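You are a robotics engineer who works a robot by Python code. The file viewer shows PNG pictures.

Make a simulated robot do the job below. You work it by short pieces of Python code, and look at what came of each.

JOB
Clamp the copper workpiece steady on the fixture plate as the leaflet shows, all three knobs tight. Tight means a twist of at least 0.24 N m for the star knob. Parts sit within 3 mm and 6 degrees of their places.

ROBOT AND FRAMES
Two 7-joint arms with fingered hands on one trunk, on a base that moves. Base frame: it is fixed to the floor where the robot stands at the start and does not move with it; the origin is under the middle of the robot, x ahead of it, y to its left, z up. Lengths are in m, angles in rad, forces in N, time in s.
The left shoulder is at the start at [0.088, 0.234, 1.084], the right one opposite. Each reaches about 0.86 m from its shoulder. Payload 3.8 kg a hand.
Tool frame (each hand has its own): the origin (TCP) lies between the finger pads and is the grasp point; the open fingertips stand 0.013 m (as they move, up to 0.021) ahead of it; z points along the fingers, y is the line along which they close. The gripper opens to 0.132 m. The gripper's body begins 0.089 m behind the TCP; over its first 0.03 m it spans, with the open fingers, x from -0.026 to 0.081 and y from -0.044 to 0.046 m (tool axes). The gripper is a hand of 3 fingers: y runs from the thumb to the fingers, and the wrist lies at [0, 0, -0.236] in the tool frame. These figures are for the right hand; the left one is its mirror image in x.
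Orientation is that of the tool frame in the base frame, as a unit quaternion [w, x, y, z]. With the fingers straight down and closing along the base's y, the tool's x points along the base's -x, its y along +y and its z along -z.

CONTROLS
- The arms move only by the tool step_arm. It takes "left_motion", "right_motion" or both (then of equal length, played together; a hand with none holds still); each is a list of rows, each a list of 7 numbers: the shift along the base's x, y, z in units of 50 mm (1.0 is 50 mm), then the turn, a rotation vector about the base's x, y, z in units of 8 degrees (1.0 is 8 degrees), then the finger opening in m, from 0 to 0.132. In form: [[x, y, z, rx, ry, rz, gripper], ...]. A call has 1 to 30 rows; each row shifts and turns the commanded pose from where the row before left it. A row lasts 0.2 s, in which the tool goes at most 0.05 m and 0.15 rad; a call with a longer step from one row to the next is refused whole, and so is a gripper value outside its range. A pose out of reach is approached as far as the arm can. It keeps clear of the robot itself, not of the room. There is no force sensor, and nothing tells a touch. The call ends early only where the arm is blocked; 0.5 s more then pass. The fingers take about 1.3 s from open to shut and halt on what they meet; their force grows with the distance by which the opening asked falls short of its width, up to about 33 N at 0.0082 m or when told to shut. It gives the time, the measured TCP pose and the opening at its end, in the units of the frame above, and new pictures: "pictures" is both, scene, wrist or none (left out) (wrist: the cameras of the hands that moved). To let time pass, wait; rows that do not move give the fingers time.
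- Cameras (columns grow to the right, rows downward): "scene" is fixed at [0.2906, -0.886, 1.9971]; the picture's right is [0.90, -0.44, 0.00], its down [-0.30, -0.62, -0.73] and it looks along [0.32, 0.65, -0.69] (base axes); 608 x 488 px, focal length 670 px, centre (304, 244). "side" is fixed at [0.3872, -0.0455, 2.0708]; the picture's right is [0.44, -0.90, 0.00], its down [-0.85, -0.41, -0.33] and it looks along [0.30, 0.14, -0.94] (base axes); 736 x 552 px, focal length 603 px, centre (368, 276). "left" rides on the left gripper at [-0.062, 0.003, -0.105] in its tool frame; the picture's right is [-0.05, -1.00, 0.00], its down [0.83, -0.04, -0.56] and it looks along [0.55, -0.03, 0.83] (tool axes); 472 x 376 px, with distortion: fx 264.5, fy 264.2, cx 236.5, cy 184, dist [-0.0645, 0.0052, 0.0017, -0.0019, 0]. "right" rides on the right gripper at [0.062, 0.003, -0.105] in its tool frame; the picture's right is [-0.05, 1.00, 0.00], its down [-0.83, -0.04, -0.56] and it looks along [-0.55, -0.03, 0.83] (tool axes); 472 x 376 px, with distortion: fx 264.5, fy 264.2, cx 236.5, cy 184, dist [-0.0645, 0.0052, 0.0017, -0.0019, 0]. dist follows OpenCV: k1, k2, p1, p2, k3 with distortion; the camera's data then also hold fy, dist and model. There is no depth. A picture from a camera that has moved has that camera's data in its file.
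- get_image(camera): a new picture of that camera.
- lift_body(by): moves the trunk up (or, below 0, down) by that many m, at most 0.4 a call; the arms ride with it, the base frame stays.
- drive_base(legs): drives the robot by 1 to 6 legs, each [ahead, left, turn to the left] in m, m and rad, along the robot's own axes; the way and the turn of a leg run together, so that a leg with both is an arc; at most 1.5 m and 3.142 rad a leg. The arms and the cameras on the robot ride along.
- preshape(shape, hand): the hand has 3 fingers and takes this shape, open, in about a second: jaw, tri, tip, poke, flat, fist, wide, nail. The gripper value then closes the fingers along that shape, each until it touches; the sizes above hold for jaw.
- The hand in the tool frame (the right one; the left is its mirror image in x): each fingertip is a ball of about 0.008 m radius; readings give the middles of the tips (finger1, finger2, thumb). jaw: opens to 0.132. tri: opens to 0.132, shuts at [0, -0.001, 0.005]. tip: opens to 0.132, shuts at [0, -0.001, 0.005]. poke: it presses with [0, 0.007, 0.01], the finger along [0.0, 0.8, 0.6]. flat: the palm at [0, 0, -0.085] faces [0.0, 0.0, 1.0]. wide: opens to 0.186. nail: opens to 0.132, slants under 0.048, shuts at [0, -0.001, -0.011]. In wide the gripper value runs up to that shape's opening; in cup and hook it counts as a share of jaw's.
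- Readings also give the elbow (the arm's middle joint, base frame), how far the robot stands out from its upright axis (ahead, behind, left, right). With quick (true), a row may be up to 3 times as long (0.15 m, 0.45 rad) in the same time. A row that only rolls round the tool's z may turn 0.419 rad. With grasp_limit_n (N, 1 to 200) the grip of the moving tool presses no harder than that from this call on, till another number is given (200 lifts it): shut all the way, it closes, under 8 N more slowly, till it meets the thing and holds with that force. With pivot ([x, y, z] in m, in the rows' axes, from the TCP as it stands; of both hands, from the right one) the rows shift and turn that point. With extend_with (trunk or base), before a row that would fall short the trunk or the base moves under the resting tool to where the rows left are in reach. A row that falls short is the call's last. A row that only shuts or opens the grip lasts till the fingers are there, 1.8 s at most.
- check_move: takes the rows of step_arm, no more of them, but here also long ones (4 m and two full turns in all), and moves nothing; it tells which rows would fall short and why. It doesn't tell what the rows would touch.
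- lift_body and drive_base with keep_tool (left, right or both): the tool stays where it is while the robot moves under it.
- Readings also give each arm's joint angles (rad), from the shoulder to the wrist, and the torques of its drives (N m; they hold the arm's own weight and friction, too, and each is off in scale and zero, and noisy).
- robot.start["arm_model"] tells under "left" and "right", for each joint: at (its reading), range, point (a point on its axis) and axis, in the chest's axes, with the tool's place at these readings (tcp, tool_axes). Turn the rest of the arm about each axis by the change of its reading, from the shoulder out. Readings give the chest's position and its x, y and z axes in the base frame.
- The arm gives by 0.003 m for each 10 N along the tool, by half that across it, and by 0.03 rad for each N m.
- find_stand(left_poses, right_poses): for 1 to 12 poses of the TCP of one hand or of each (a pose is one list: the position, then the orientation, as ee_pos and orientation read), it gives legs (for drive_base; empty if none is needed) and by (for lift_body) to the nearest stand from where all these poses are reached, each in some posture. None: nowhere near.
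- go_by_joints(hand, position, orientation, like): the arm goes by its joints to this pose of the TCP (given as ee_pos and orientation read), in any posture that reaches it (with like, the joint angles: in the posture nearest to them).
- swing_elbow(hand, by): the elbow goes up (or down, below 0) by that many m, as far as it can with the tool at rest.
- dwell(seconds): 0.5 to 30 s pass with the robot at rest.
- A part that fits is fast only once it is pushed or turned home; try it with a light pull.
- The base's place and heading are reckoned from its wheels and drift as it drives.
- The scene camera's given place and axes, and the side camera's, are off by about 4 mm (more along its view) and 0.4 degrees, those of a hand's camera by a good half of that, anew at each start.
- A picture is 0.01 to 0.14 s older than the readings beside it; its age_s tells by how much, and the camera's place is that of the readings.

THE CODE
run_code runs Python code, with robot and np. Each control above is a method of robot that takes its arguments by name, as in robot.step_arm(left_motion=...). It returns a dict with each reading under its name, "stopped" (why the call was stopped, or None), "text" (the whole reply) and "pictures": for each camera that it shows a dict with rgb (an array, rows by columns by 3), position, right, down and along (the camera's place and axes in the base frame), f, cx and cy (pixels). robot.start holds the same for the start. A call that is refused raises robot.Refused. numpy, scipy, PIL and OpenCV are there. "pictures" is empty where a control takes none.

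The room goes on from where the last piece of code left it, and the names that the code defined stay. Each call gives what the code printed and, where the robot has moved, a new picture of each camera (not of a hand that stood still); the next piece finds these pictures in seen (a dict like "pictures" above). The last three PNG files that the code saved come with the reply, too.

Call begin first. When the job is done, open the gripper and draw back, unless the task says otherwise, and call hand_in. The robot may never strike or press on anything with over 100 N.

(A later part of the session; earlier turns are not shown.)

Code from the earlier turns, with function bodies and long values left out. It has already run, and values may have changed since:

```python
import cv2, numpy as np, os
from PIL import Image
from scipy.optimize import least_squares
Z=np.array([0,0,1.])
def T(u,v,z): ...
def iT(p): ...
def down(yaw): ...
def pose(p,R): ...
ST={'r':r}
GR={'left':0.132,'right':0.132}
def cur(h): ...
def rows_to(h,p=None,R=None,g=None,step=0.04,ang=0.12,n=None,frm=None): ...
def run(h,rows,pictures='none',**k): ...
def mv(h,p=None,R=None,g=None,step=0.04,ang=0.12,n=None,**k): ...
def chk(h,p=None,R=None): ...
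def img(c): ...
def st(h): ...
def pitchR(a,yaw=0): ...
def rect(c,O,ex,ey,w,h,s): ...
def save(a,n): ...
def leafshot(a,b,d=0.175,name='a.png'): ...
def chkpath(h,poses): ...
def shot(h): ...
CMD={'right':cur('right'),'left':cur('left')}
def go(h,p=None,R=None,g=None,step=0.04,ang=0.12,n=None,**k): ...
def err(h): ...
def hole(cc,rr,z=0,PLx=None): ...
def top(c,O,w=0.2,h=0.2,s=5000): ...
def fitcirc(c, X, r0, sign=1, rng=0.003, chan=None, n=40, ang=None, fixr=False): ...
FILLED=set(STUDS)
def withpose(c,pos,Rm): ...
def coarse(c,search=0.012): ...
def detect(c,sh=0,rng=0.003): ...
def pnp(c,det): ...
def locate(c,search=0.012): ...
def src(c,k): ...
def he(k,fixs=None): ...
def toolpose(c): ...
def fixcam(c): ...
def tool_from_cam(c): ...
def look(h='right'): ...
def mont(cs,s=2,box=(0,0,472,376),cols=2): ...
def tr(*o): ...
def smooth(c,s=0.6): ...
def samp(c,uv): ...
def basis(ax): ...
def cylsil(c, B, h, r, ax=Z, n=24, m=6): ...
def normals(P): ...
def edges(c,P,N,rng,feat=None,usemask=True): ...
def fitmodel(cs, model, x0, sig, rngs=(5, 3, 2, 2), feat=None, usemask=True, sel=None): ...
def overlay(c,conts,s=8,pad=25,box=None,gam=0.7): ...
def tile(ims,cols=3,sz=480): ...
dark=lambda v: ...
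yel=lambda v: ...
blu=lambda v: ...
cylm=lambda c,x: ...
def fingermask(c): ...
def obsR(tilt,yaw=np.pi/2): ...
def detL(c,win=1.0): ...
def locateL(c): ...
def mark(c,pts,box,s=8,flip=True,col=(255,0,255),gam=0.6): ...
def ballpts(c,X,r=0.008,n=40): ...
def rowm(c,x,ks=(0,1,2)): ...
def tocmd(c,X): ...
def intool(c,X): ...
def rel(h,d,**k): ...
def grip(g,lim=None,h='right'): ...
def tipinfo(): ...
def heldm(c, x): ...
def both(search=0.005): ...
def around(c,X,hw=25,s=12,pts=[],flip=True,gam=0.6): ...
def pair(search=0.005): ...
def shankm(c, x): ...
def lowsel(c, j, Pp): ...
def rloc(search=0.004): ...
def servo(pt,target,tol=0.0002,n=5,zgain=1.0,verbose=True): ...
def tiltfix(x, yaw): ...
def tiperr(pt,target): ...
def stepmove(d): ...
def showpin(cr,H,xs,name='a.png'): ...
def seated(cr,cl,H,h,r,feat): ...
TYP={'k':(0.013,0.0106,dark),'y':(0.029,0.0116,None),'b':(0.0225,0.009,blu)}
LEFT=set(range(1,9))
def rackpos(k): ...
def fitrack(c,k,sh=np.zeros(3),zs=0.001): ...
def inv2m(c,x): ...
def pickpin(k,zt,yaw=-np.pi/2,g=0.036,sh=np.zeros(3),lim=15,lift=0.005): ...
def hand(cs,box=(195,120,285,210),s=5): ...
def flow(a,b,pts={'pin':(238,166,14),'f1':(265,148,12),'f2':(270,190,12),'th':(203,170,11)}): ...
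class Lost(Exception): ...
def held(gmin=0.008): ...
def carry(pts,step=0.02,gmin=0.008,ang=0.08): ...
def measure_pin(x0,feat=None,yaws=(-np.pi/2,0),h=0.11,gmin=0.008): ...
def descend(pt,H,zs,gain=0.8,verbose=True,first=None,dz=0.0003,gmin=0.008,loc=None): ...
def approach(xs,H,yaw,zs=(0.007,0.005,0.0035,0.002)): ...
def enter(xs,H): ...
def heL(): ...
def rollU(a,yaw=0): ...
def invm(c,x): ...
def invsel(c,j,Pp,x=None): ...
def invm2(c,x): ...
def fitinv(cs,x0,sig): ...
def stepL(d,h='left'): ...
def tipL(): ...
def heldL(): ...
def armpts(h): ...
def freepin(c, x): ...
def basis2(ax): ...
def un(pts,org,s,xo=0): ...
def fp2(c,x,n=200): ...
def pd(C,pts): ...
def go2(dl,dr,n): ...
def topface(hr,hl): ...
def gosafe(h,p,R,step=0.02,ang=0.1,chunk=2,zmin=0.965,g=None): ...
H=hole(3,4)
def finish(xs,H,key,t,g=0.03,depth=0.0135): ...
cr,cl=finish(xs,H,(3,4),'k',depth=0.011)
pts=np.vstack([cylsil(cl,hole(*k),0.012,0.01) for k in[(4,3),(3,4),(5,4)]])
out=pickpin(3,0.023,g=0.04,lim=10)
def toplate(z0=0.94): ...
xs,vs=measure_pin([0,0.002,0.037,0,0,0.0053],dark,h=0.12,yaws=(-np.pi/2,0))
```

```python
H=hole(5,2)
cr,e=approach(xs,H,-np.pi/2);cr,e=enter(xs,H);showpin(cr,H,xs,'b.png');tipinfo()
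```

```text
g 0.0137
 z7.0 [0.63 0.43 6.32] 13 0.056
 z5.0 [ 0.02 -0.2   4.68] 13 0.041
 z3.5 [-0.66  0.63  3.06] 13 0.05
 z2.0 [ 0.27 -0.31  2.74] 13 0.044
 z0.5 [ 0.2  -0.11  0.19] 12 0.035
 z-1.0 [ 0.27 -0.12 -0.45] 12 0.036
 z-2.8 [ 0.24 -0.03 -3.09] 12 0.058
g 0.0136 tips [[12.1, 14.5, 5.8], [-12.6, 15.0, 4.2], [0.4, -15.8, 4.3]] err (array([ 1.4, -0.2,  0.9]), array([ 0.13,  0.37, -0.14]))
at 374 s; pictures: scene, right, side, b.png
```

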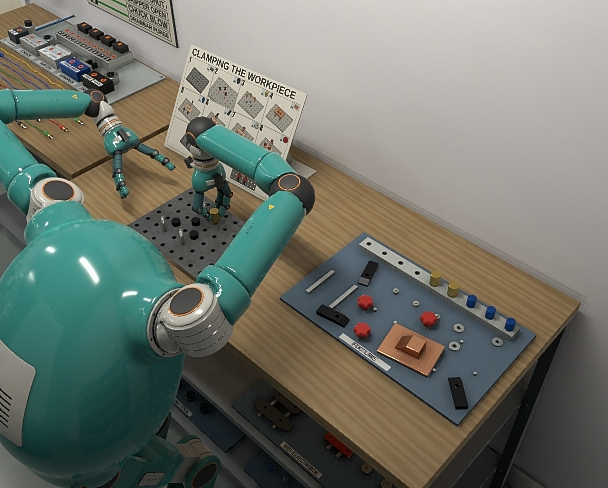

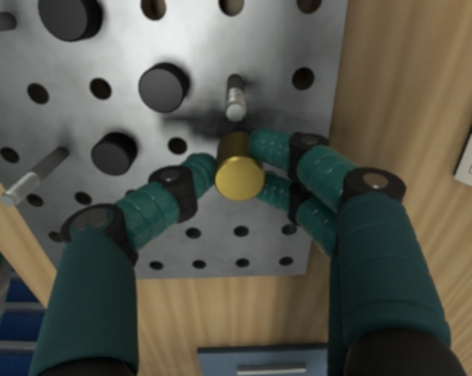

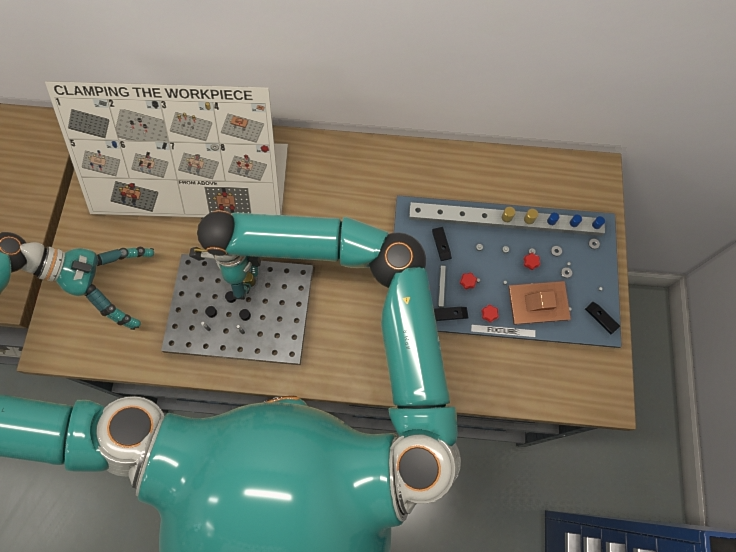

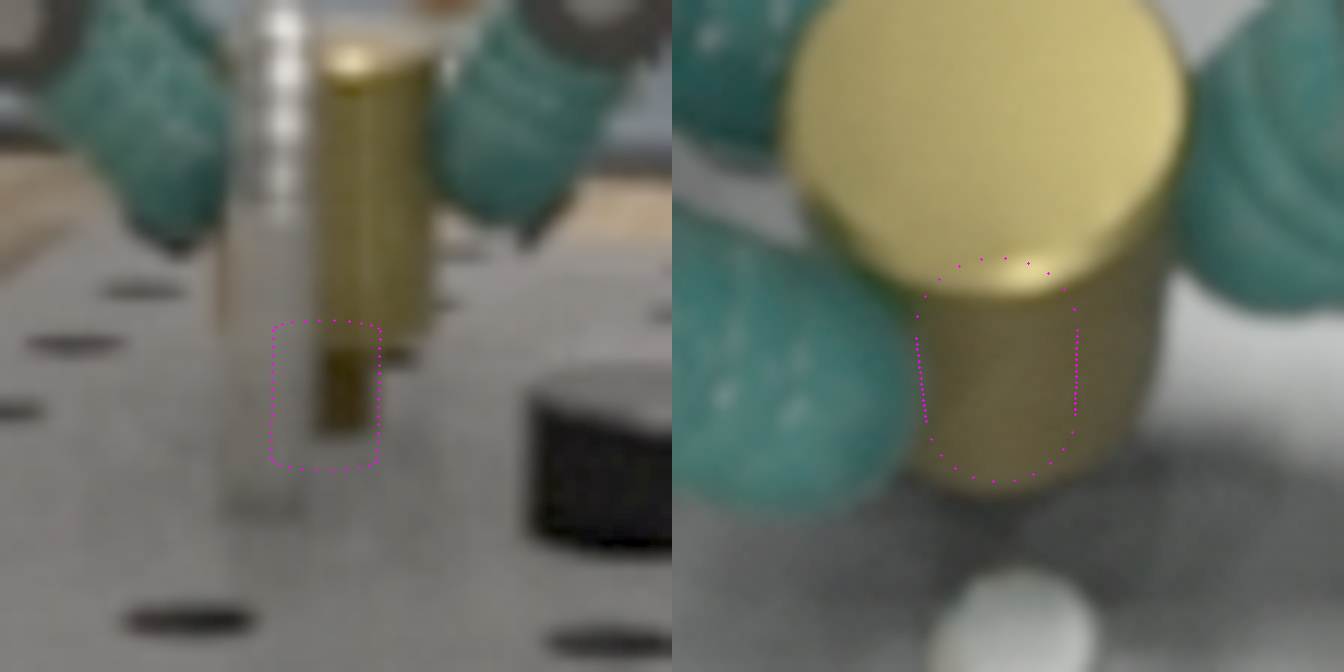

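```python
cr,cl=finish(xs,H,(5,2),'y',g=0.032,depth=0.014)
os.replace('a.png','c.png');Image.open('c.png').save('c.png')
go('right',T(0.74,-0.02,0.985))
out=pickpin(4,0.023,g=0.04,lim=10)
rel('right',0.02*Z,step=0.004);held();out.append(look());LEFT.discard(4)
toplate(0.94)
xs,vs=measure_pin([0,0.002,0.037,0,0,0.0053],dark,h=0.12,yaws=(0,-np.pi/2))
```

```text
z-6.0 [ 0.21  0.   -5.59] 13 0.051
 z-10.0 [  0.19   0.15 -10.32] 13 0.053
 z-14.0 [  0.24   0.31 -13.36] 13 0.057
seat [ 0.5463  0.3633  0.1365 27.6159 11.626 ] top 27.75241856628243 0.1965198200546429 100
 rack 4 [1.55 1.76 0.94] 0.286 175 in tool [ 0.26  2.24 48.82]
 rack 4 [-0.33 -0.65 -0.29] 0.307 156 in tool [ 0.05  2.34 25.52]
 rack 4 [ 0.26  0.94 -0.  ] 0.349 161 in tool [ 0.8   1.61 23.74]
g 0.0158 tips [[11.5, 14.6, 5.4], [-11.8, 14.4, 5.8], [0.3, -18.5, 3.6]] err (array([ 1.4,  1.9, -0.6]), array([ 0.  ,  0.  , -0.04]))
g 0.016 tips [[11.5, 14.6, 5.4], [-12.1, 14.5, 4.3], [-0.4, -17.7, 4.2]] err (array([-0.5,  1. , -1.6]), array([ 0.  ,  0.  , -0.04]))
 g 0.0156 g 0.0156 g 0.0155 g 0.0155
 g 0.0156
 g 0.0141
shank [ 0.8341  0.5223 34.3691] [-1.8797  3.0632] 5.464519879929837 0.04452079248508574 44
at 408 s; pictures: scene, right, side, c.png, a.png
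```

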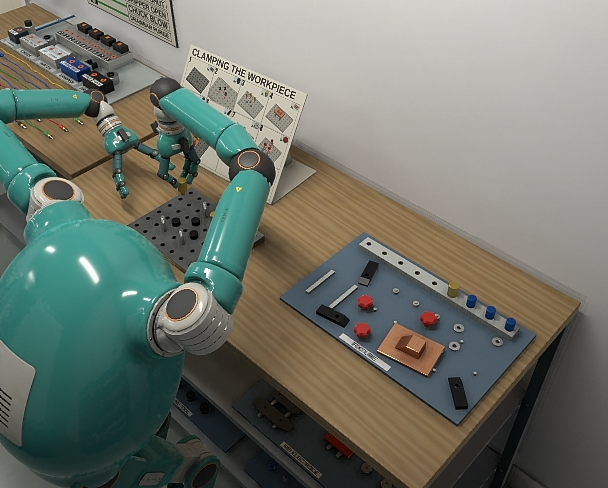

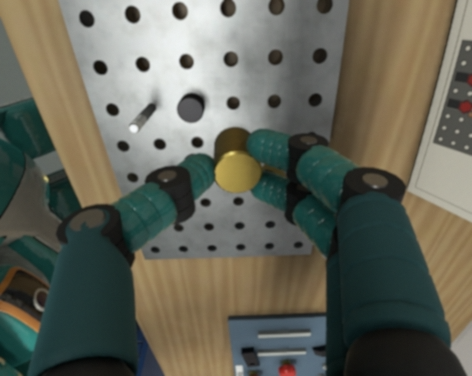

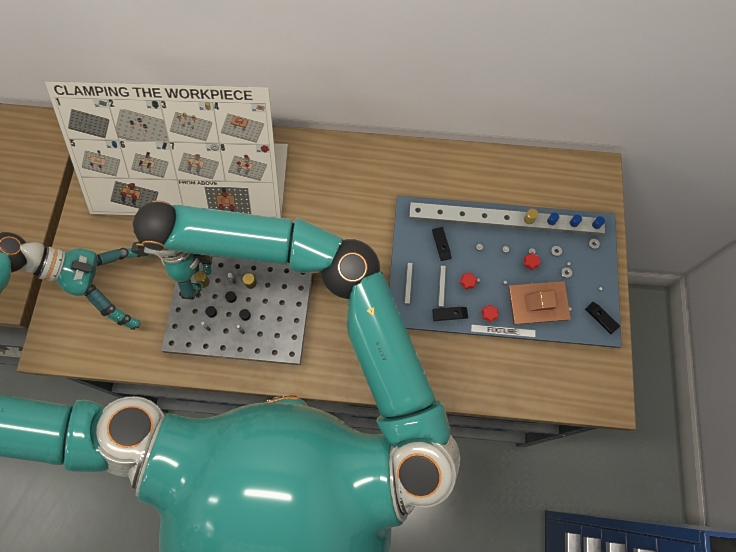

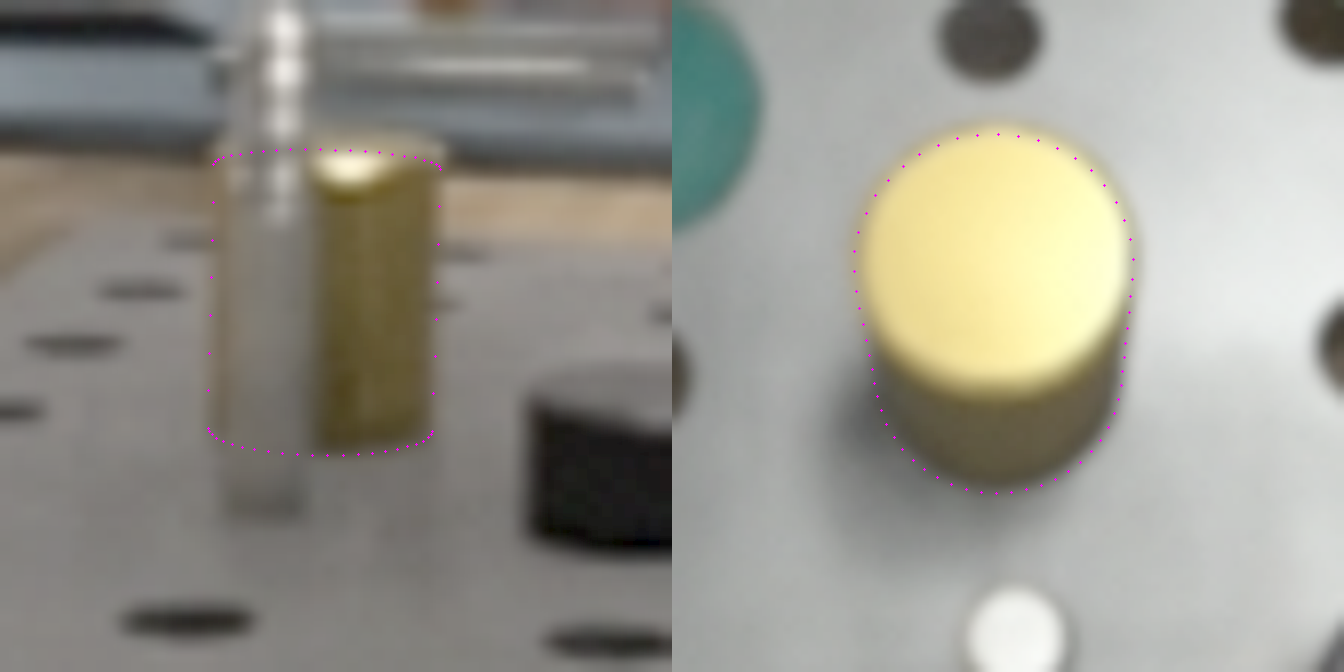

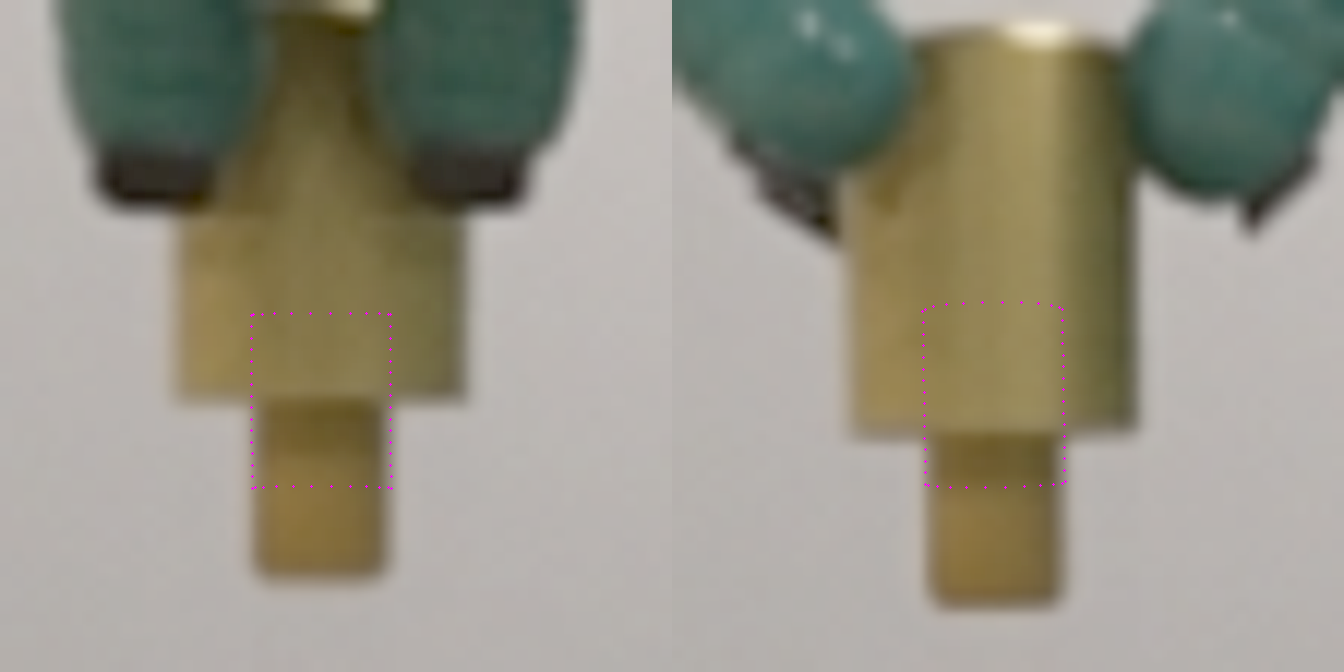

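```python
H=hole(3,2);R=down(-np.pi/2)
tip=np.array([0.0008,0.0003,0.0445])
p0=CMD['right'][0];p1=H+0.035*Z-R.apply(tip);p2=H+0.005*Z-R.apply(tip)
rows=rows_to('right',p1,R,frm=(p0,R),n=3)+rows_to('right',p2,R,frm=(p1,R),n=3)
run('right',rows);CMD['right']=(p2,R);tipinfo()
c=pair();cr=c['cr']
xs=np.array([*tip,0,0,0.0054])
save(np.hstack([around(c,H+0.02*Z,40,8,shankm(c,xs)[0]),around(cr,H+0.02*Z,40,8,shankm(cr,xs)[0])]),'a.png')
print(iT(cr['tp']+cr['tR'].apply(tip)-H)*1e3)
```

```text
g 0.0141 tips [[11.8, 14.9, 5.7], [-12.0, 14.7, 5.9], [-0.4, -17.7, 4.2]] err (array([-0.8,  0.6, -0.5]), array([0.  , 0.  , 0.02]))
[0.1969 0.8279 3.1788]
at 410 s; pictures: scene, right, side, a.png
```

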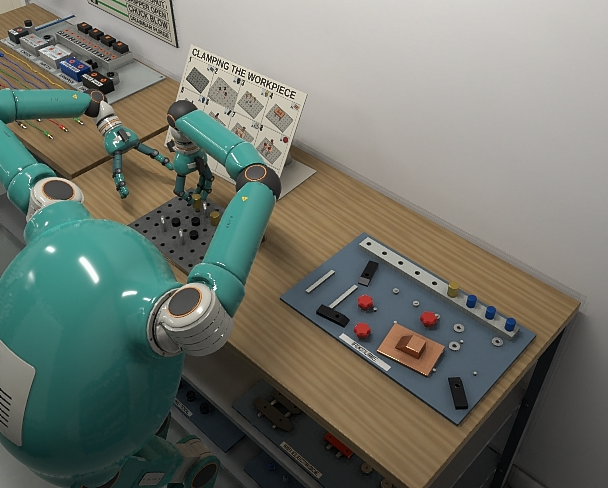

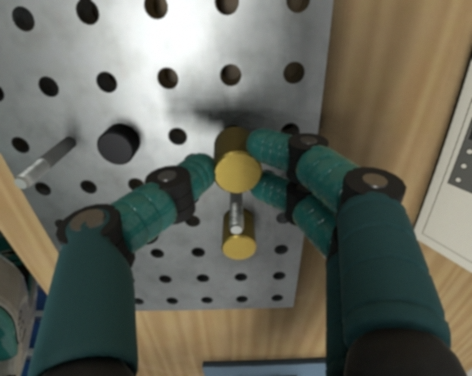

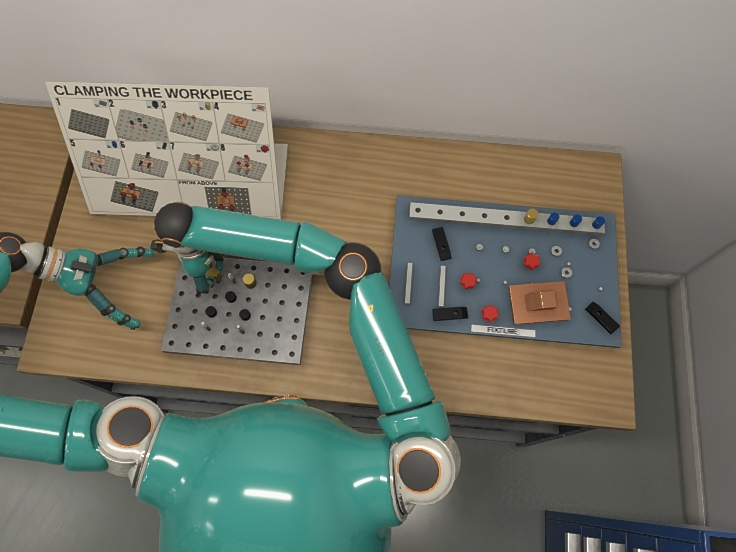

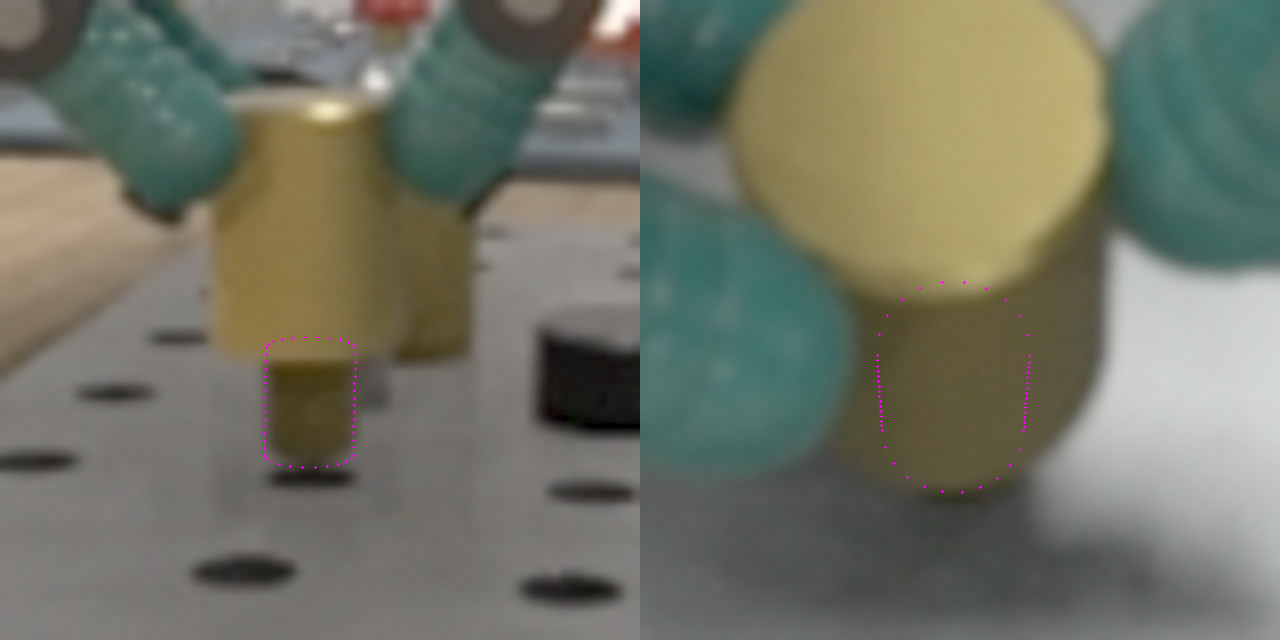

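```python
def pinm(c,x):
    p,R=c['tp'],c['tR'];ax=R.apply([x[3],x[4],-1.]);ax/=np.linalg.norm(ax);tp=p+R.apply(x[:3])
    out=[cylsil(c,tp+ax*0.014,x[6],x[7],ax,m=12)]
    if c['h']=='left': out.append(cylsil(c,tp,0.0135,x[5],ax,n=12,m=14))
    return out
def pinsel(c,j,Pp):
    if c['h']=='right': return np.ones(len(Pp),bool)
    if j==1: return Pp[:,1]<Pp[:,1].max()-4
    return (Pp[:,1]<Pp[:,1].min()+14)&(Pp[:,1]>Pp[:,1].min()+3)
x,e,n=fitmodel([c,cr],pinm,[*tip,0,0,0.0054,0.0295,0.0116],[.002,.002,.001,.05,.05,.0002,.0005,.0002],feat=yel,rngs=(3,2,1.5),sel=pinsel)
print(x[:3]*1e3,np.degrees(x[3:5]),x[5:]*1e3,e,n)
save(np.hstack([around(c,H+0.025*Z,44,7,np.vstack(pinm(c,x))),around(cr,H+0.035*Z,44,7,np.vstack(pinm(cr,x)))]),'a.png')
xs=x[:6]
cr,e=descend(xs[:3],H,[0.0018,0.0004,-0.001,-0.003],gain=0.9);showpin(cr,H,xs,'b.png');tipinfo()
```

```text
[-0.6132  0.1793 43.3367] [7.8022 2.4059] [ 5.304  39.0537 10.2731] 0.15028982340073924 80
 z1.8 [ 0.88 -0.01  2.02] 19 0.056
 z0.4 [ 0.04 -0.77  0.52] 21 0.052
 z-1.0 [ 0.28  0.53 -0.75] 20 0.045
 z-3.0 [-0.54 -0.06 -3.43] 18 0.055
g 0.0143 tips [[11.8, 14.9, 5.7], [-12.0, 14.7, 5.9], [-0.4, -17.7, 4.2]] err (array([-0.3,  0.7,  0.2]), array([ 0.  ,  0.  , -0.14]))
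at 413 s; pictures: scene, right, side, a.png, b.png
```

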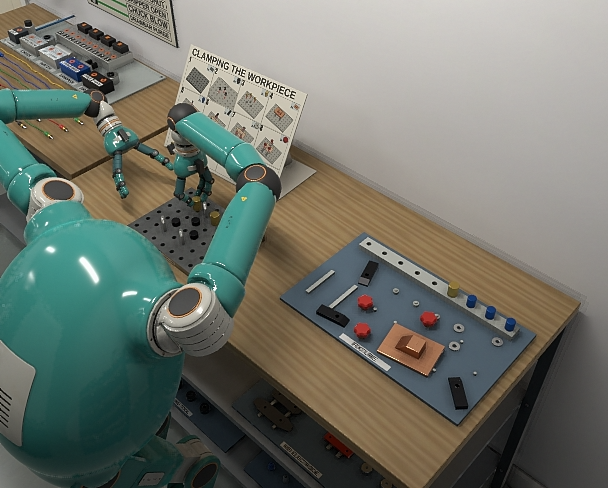

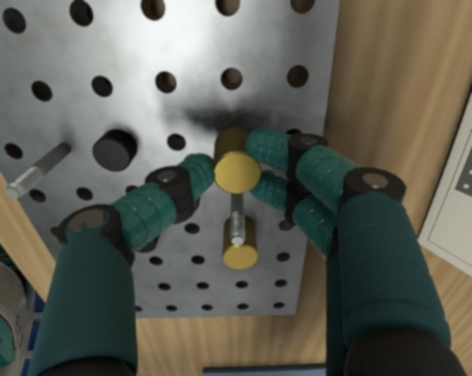

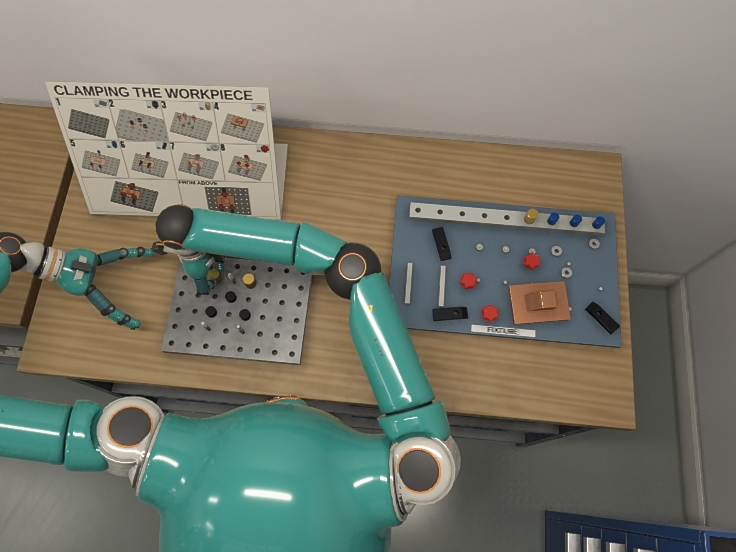

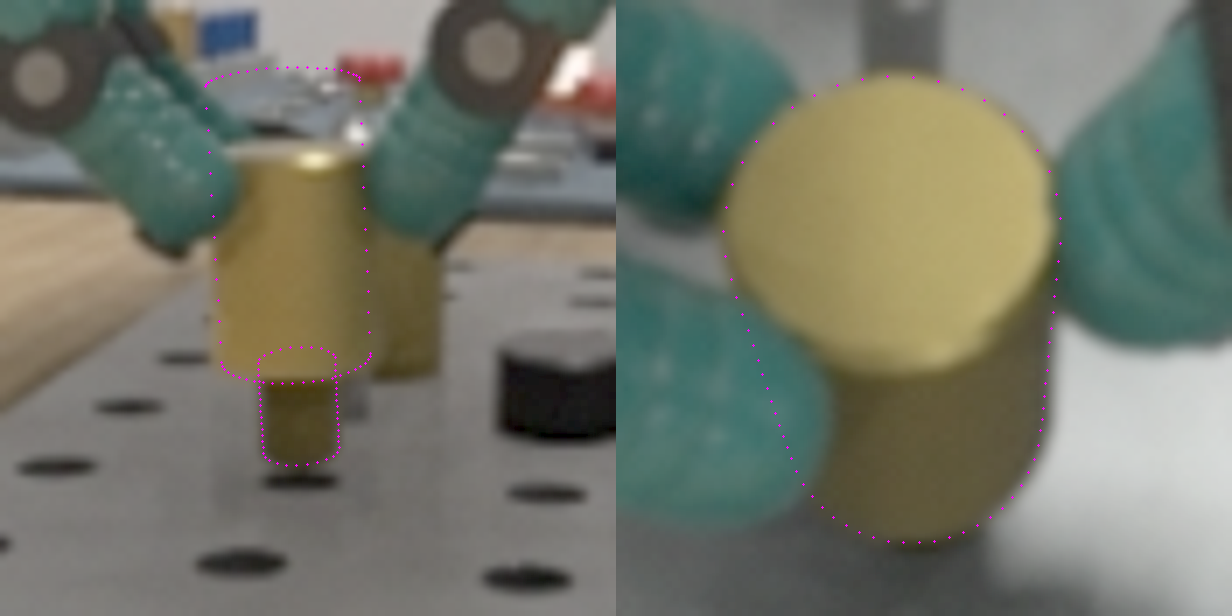

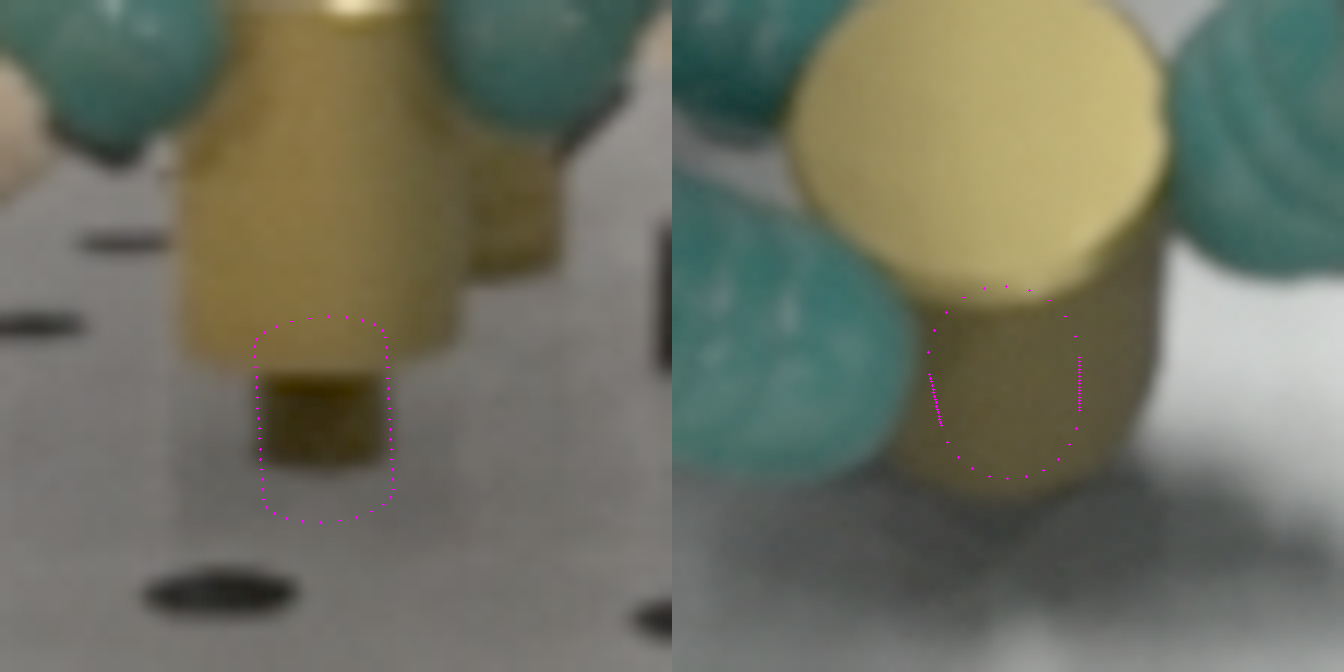

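```python
def fitmodel(cs,model,x0,sig,rngs=(5,3,2,2),feat=None,usemask=True,sel=None,pw=1.0):
    x0=np.array(x0,float);x=x0.copy();sig=np.array(sig,float)
    for rng in rngs:
        data=[]
        for c in cs:
            for j,Pp in enumerate(model(c,x)):
                N=normals(Pp);E,ok=edges(c,Pp,N,rng,feat[j] if isinstance(feat,list) else feat,usemask)
                if sel: ok&=sel(c,j,Pp)
                data.append((E,N,ok))
        fs=0.4 if rng<=3 else 1.0
        def raw(y):
            xx=x0+y*sig;Ps=[Pp for c in cs for Pp in model(c,xx)]
            return np.concatenate([((Pp-E)*N).sum(1)[ok] for Pp,(E,N,ok) in zip(Ps,data)])
        def res(y):
            r=raw(y);return np.r_[np.sign(r)*fs*np.sqrt(np.log1p((r/fs)**2)),y*0.5*pw]
        f=least_squares(res,(x-x0)/sig);x=x0+f.x*sig
    r=raw(f.x)
    return x,float(np.median(np.abs(r))) if len(r) else 9.,len(r)
xs=np.array([0.0,0.0002,0.0438,0,0,0.0054])
cr,cl=finish(xs,H,(3,2),'y',g=0.032,depth=0.014)
```

```text
z-6.0 [-0.29  0.46 -6.09] 19 0.044
 z-10.0 [-0.19  0.52 -9.56] 19 0.053
 z-14.0 [ -0.3    0.6  -13.28] 19 0.05
seat [ 0.5004  0.6416  0.0194 29.7126 11.2895] top 29.732031668157788 0.1937388658293856 111
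at 418 s; pictures: scene, right, side, a.png
```

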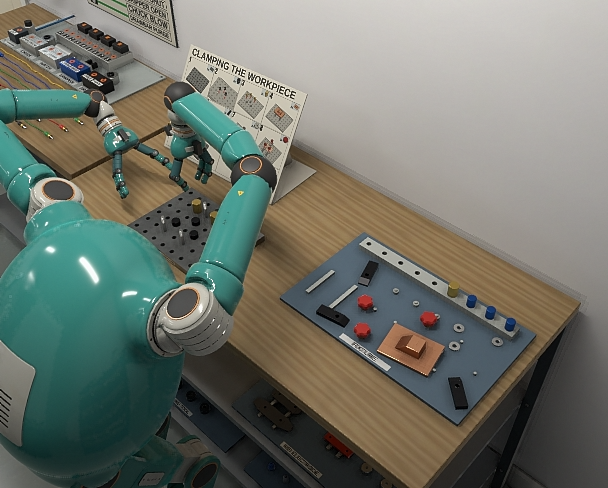

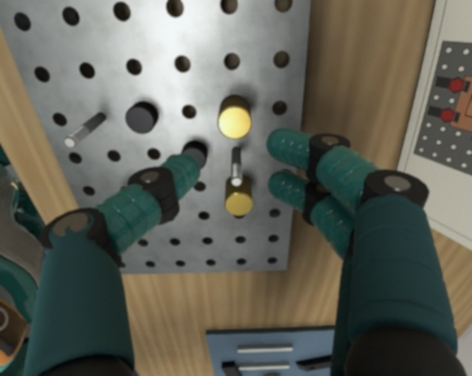

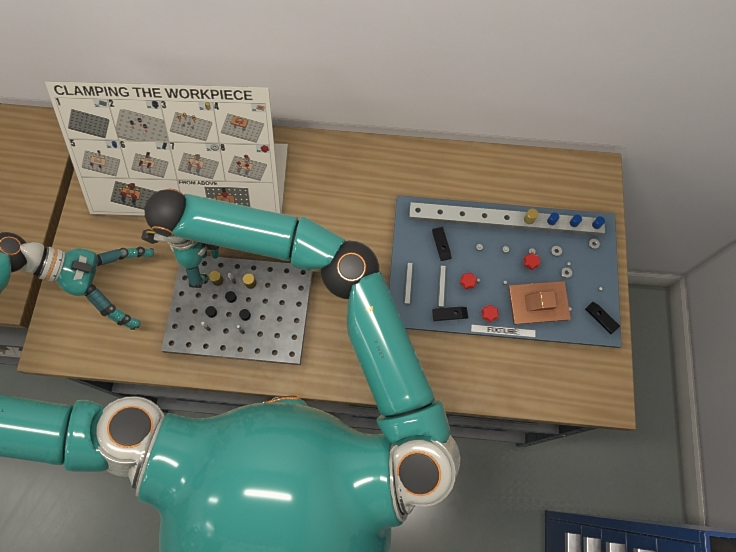

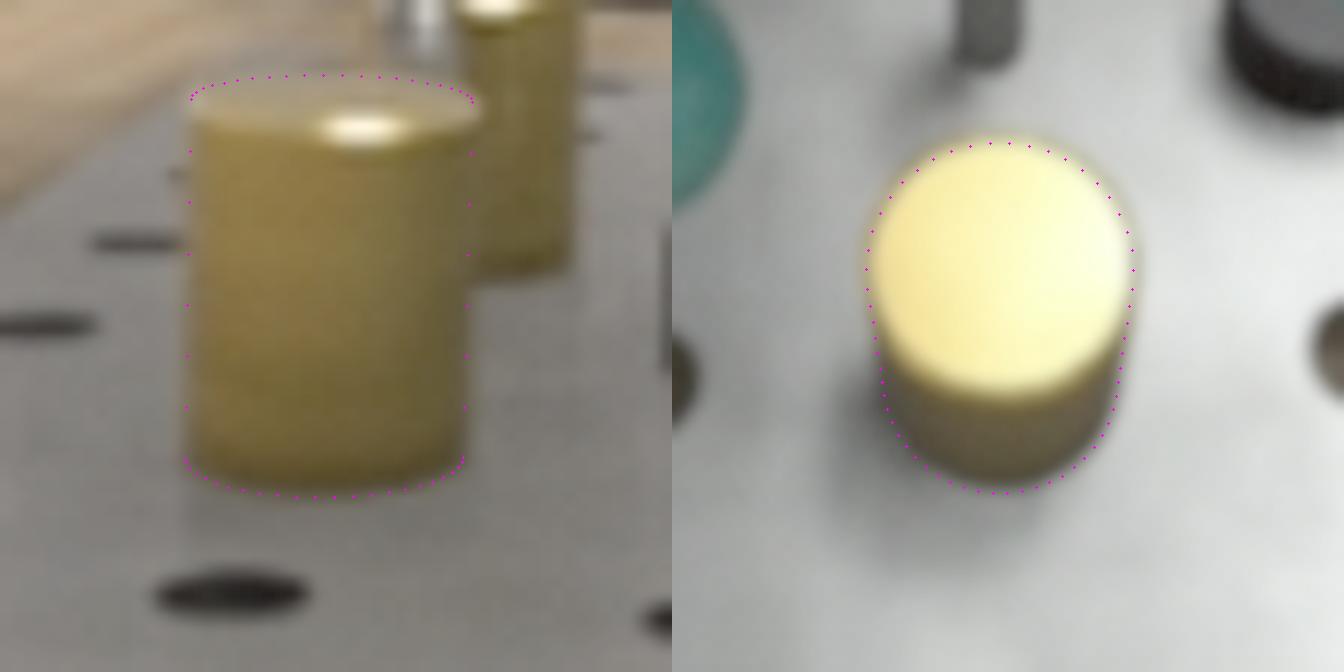

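```python
go('right',T(0.74,-0.02,0.985))
out=pickpin(5,0.017,g=0.04,lim=20)
def topc(c):
    a=c['rgb'][140:225,205:275].astype(float);w=np.clip((a[...,0]-a[...,2]-35)/20,0,1);yy,xx=np.mgrid[140:225,205:275]
    col=w[:,22:44].mean(1);return round(float((w*xx)[25:].sum()/w[25:].sum()),2),round(float(col[25:].sum()+165),2)
def trial(n=10):
    o=[]
    for i in range(n):
        rows=[[0,0,0.06,0,0,0,GR['right']],[0,0,-0.06,0,0,0,GR['right']]]*3+[[0,0,0,0,0,0,GR['right']]]*2
        r=run('right',rows);c=look();o.append((*topc(c),r['right_gripper_width']))
    print(o);return c
c=trial(10);tipinfo()
save(hand(out+[c],(190,120,290,220),4),'b.png')
```

```text
rack 5 [2.45 1.21 0.71] 0.267 177 in tool [ 0.57  3.73 50.13]
 rack 5 [-0.16 -1.61  0.33] 0.308 171 in tool [ 0.31  0.99 20.15]
 rack 5 [-1.38  1.12  0.59] 0.274 165 in tool [-0.37  1.57 16.62]
g 0.016 tips [[12.2, 12.7, 5.0], [-12.1, 16.2, 5.3], [-0.2, -17.5, 4.5]] err (array([-0.4,  0.9,  0.3]), array([-0.06,  0.09, -0.14]))
g 0.015 tips [[11.5, 11.4, 4.4], [-12.5, 14.3, 5.1], [-0.1, -16.7, 3.9]] err (array([0.5, 1.5, 0.6]), array([-0.06,  0.09, -0.14]))
[(237.85, 209.17, 0.0147), (238.03, 208.93, 0.0147), (237.97, 209.09, 0.0147), (238.0, 209.03, 0.0147), (237.92, 209.27, 0.0147), (237.98, 208.81, 0.0147), (237.78, 209.33, 0.0148), (237.72, 209.21, 0.0148), (237.75, 209.44, 0.0148), (237.76, 209.02, 0.0148)]
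g 0.0148 tips [[11.7, 11.6, 4.0], [-12.5, 14.3, 5.1], [-0.4, -16.4, 2.4]] err (array([0.4, 0.1, 0.9]), array([-0.06,  0.09, -0.14]))
at 446 s; pictures: scene, right, side, b.png
```

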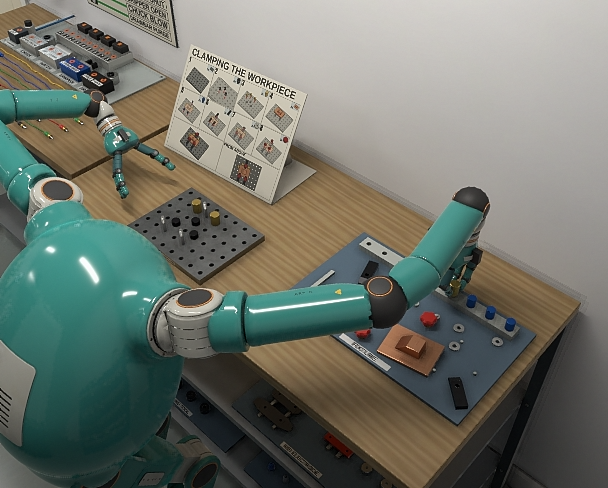

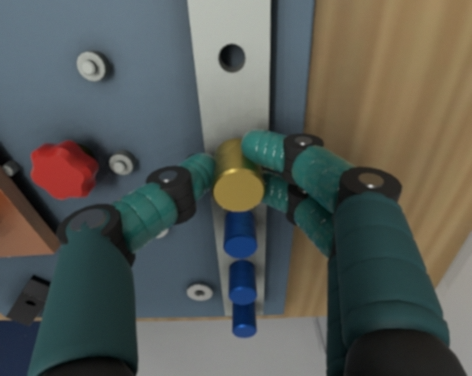

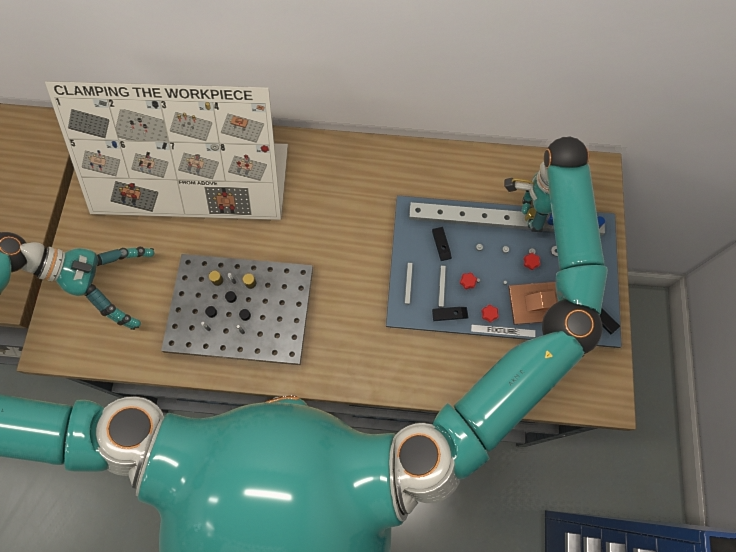

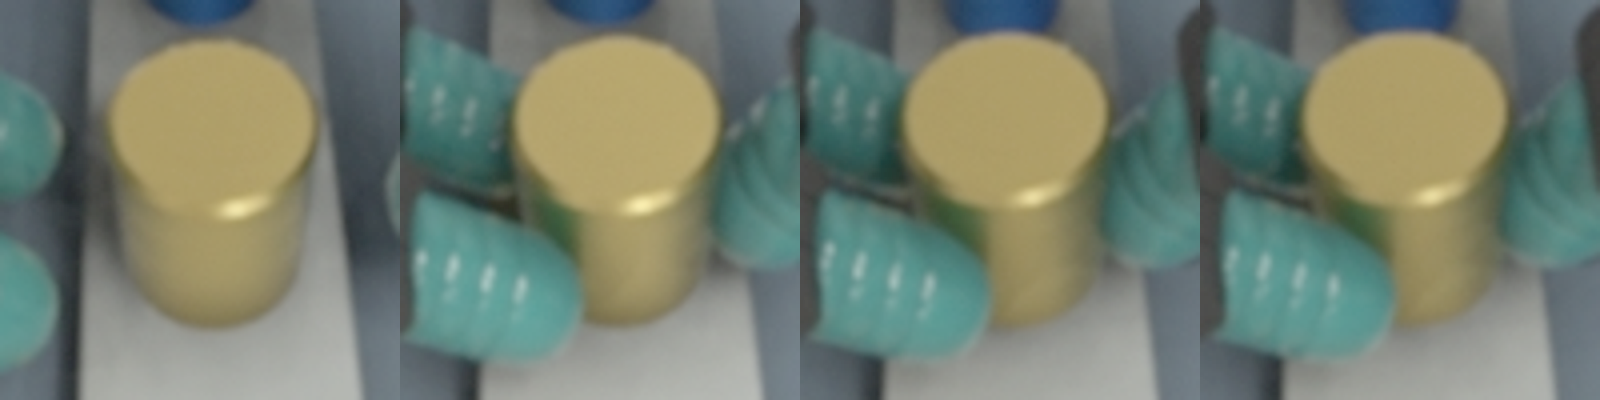

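```python
rel('right',0.02*Z,step=0.004);held();LEFT.discard(5)
toplate(0.935);print(topc(look()))
xs,vs=measure_pin([-0.001,0.001,0.031,0,0,0.0053],dark,h=0.115,yaws=(-np.pi/2,0));print([topc(v['cr']) for v in vs])
```

```text
g 0.0148 g 0.0148 g 0.0148 g 0.0143
(236.61, 221.17)
 g 0.0143
 g 0.0143
shank [-1.213   1.0402 31.6899] [-1.2127  1.2133] 5.499602408043364 0.055371681201870186 72
[(236.5, 208.03), (238.96, 218.35)]
at 462 s; pictures: scene, right, side, a.png
```

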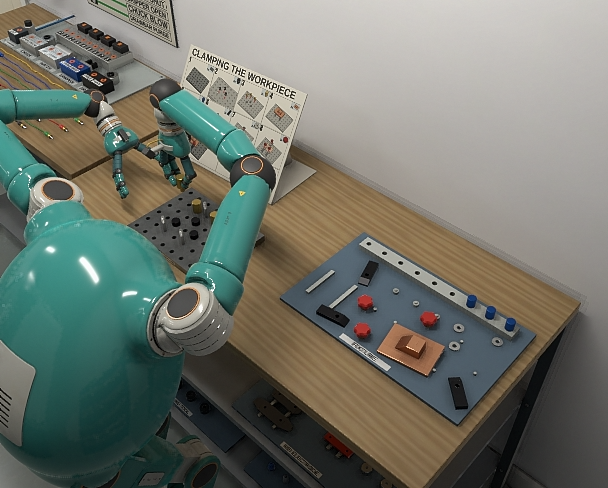

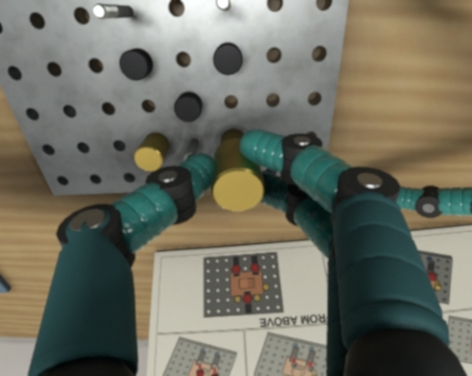

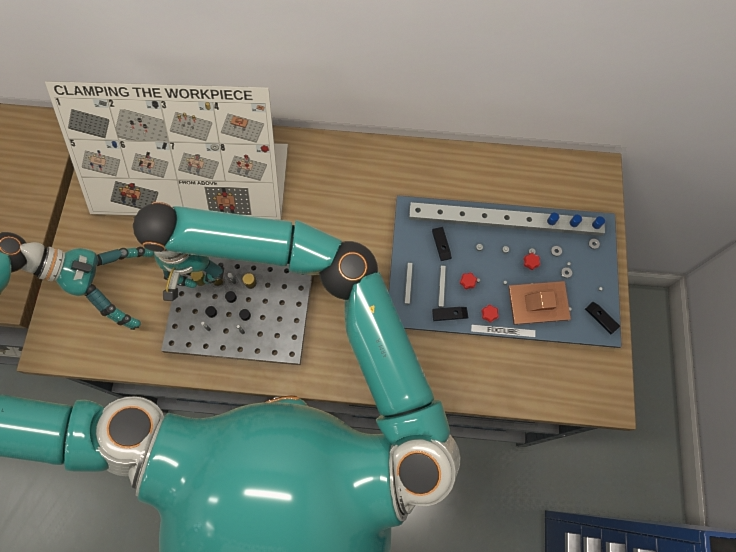

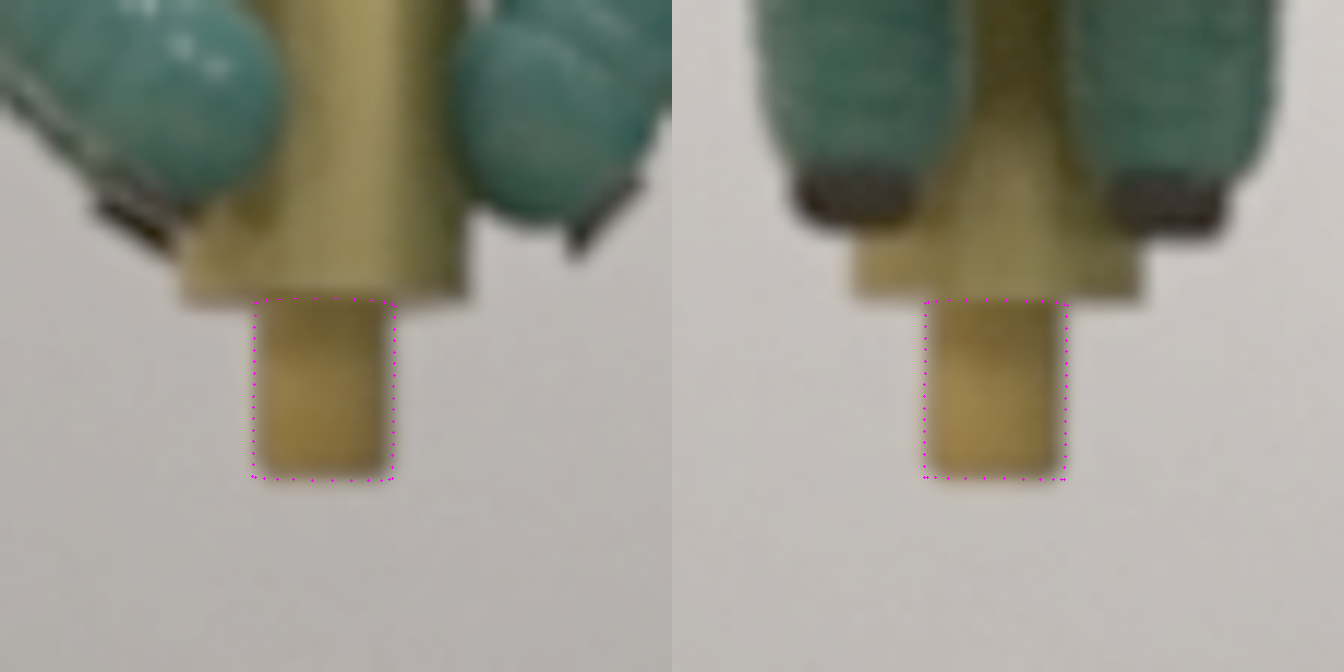

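```python
H=hole(2,3)
cr,e=approach(xs,H,0);cr,e=enter(xs,H);showpin(cr,H,xs,'b.png');tipinfo()
```

```text
g 0.0143
 z7.0 [0.57 0.37 6.37] 8 0.052
 z5.0 [-0.1  -0.34  4.67] 8 0.058
 z3.5 [0.51 0.04 4.27] 8 0.046
 z2.0 [ 0.62 -0.06  1.78] 7 0.036
 z0.5 [-0.15  0.03  0.41] 8 0.041
 z-1.0 [-0.08  0.04 -1.02] 8 0.042
 z-2.8 [-0.12  0.08 -2.49] 8 0.048
g 0.0143 tips [[12.5, 10.7, 4.8], [-12.5, 14.3, 5.1], [-0.1, -16.2, 4.1]] err (array([-0.5,  2. , -0.5]), array([-0.14,  0.08, -0.18]))
at 470 s; pictures: scene, right, side, b.png
```

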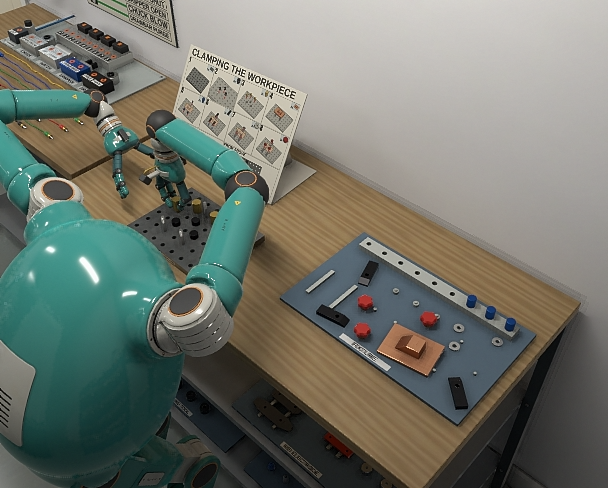

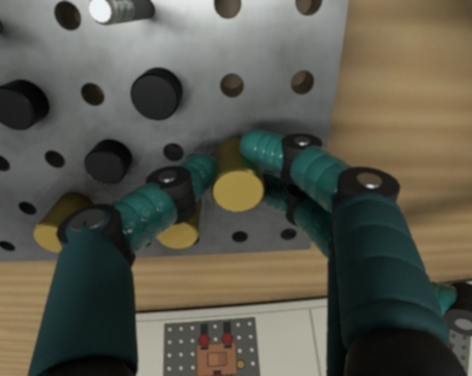

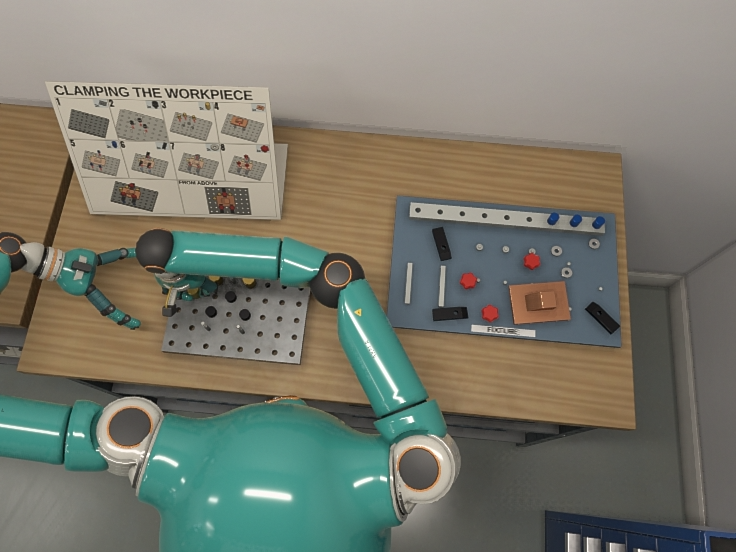

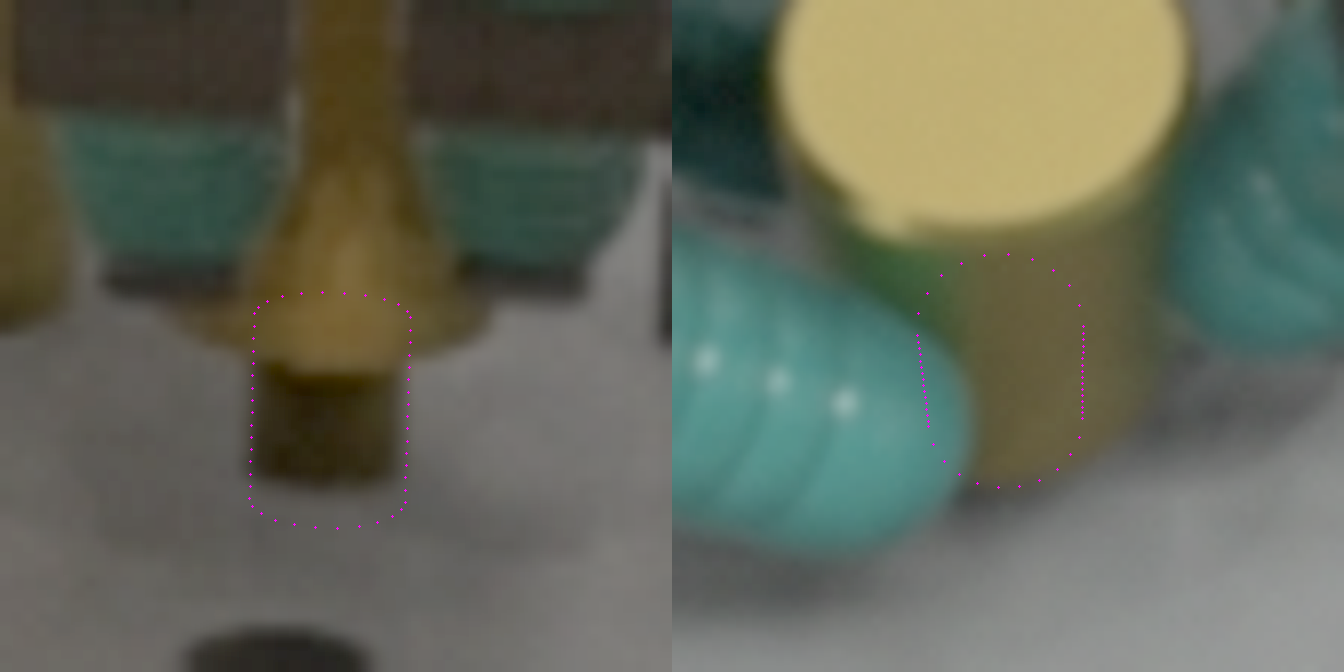

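```python
cr,cl=finish(xs,H,(2,3),'y',g=0.032,depth=0.014)
Image.open('a.png').save('c.png')
go('right',T(0.72,0.0,0.985),g=0.1)
WP=[]
for u,v,z,yaw in [(0.72,-0.50,0.96,0),(0.74,-0.49,0.95,-0.7),(0.735,-0.50,0.95,-np.pi/2+0.16),(0.735,-0.47,0.95,-np.pi/2+0.16),(0.76,-0.51,0.95,-2.4),(0.735,-0.53,0.955,1.0)]:
    t=chkpath('right',[(T(u,v,z),down(yaw))])
    if 'fall short' in t: print('skip',yaw,t[:100]);continue
    go('right',T(u,v,z),down(yaw));robot.dwell(seconds=0.5);WP.append(look());print(ST['r']['right_elbow'][2])
save(mont(WP[:4]),'a.png');save(mont(WP[4:]),'b.png')
```

```text
z-6.0 [ 0.05  0.14 -6.15] 8 0.043
 z-10.0 [ -0.28  -0.21 -10.16] 7 0.055
 z-14.0 [ -0.14  -0.11 -13.71] 7 0.046
seat [ 0.0811 -0.2366 -0.0542 29.8816 11.2853] top 29.827364084782232 0.21009261841363103 111
1.1768
1.1646
1.17
1.1639
1.16
skip 1.0 right hand would fall short: row 6 (row 6: joint 2, 7 at its end (1 is at the shoulder); short by 0.
at 489 s; pictures: scene, right, side, c.png, a.png, b.png
```

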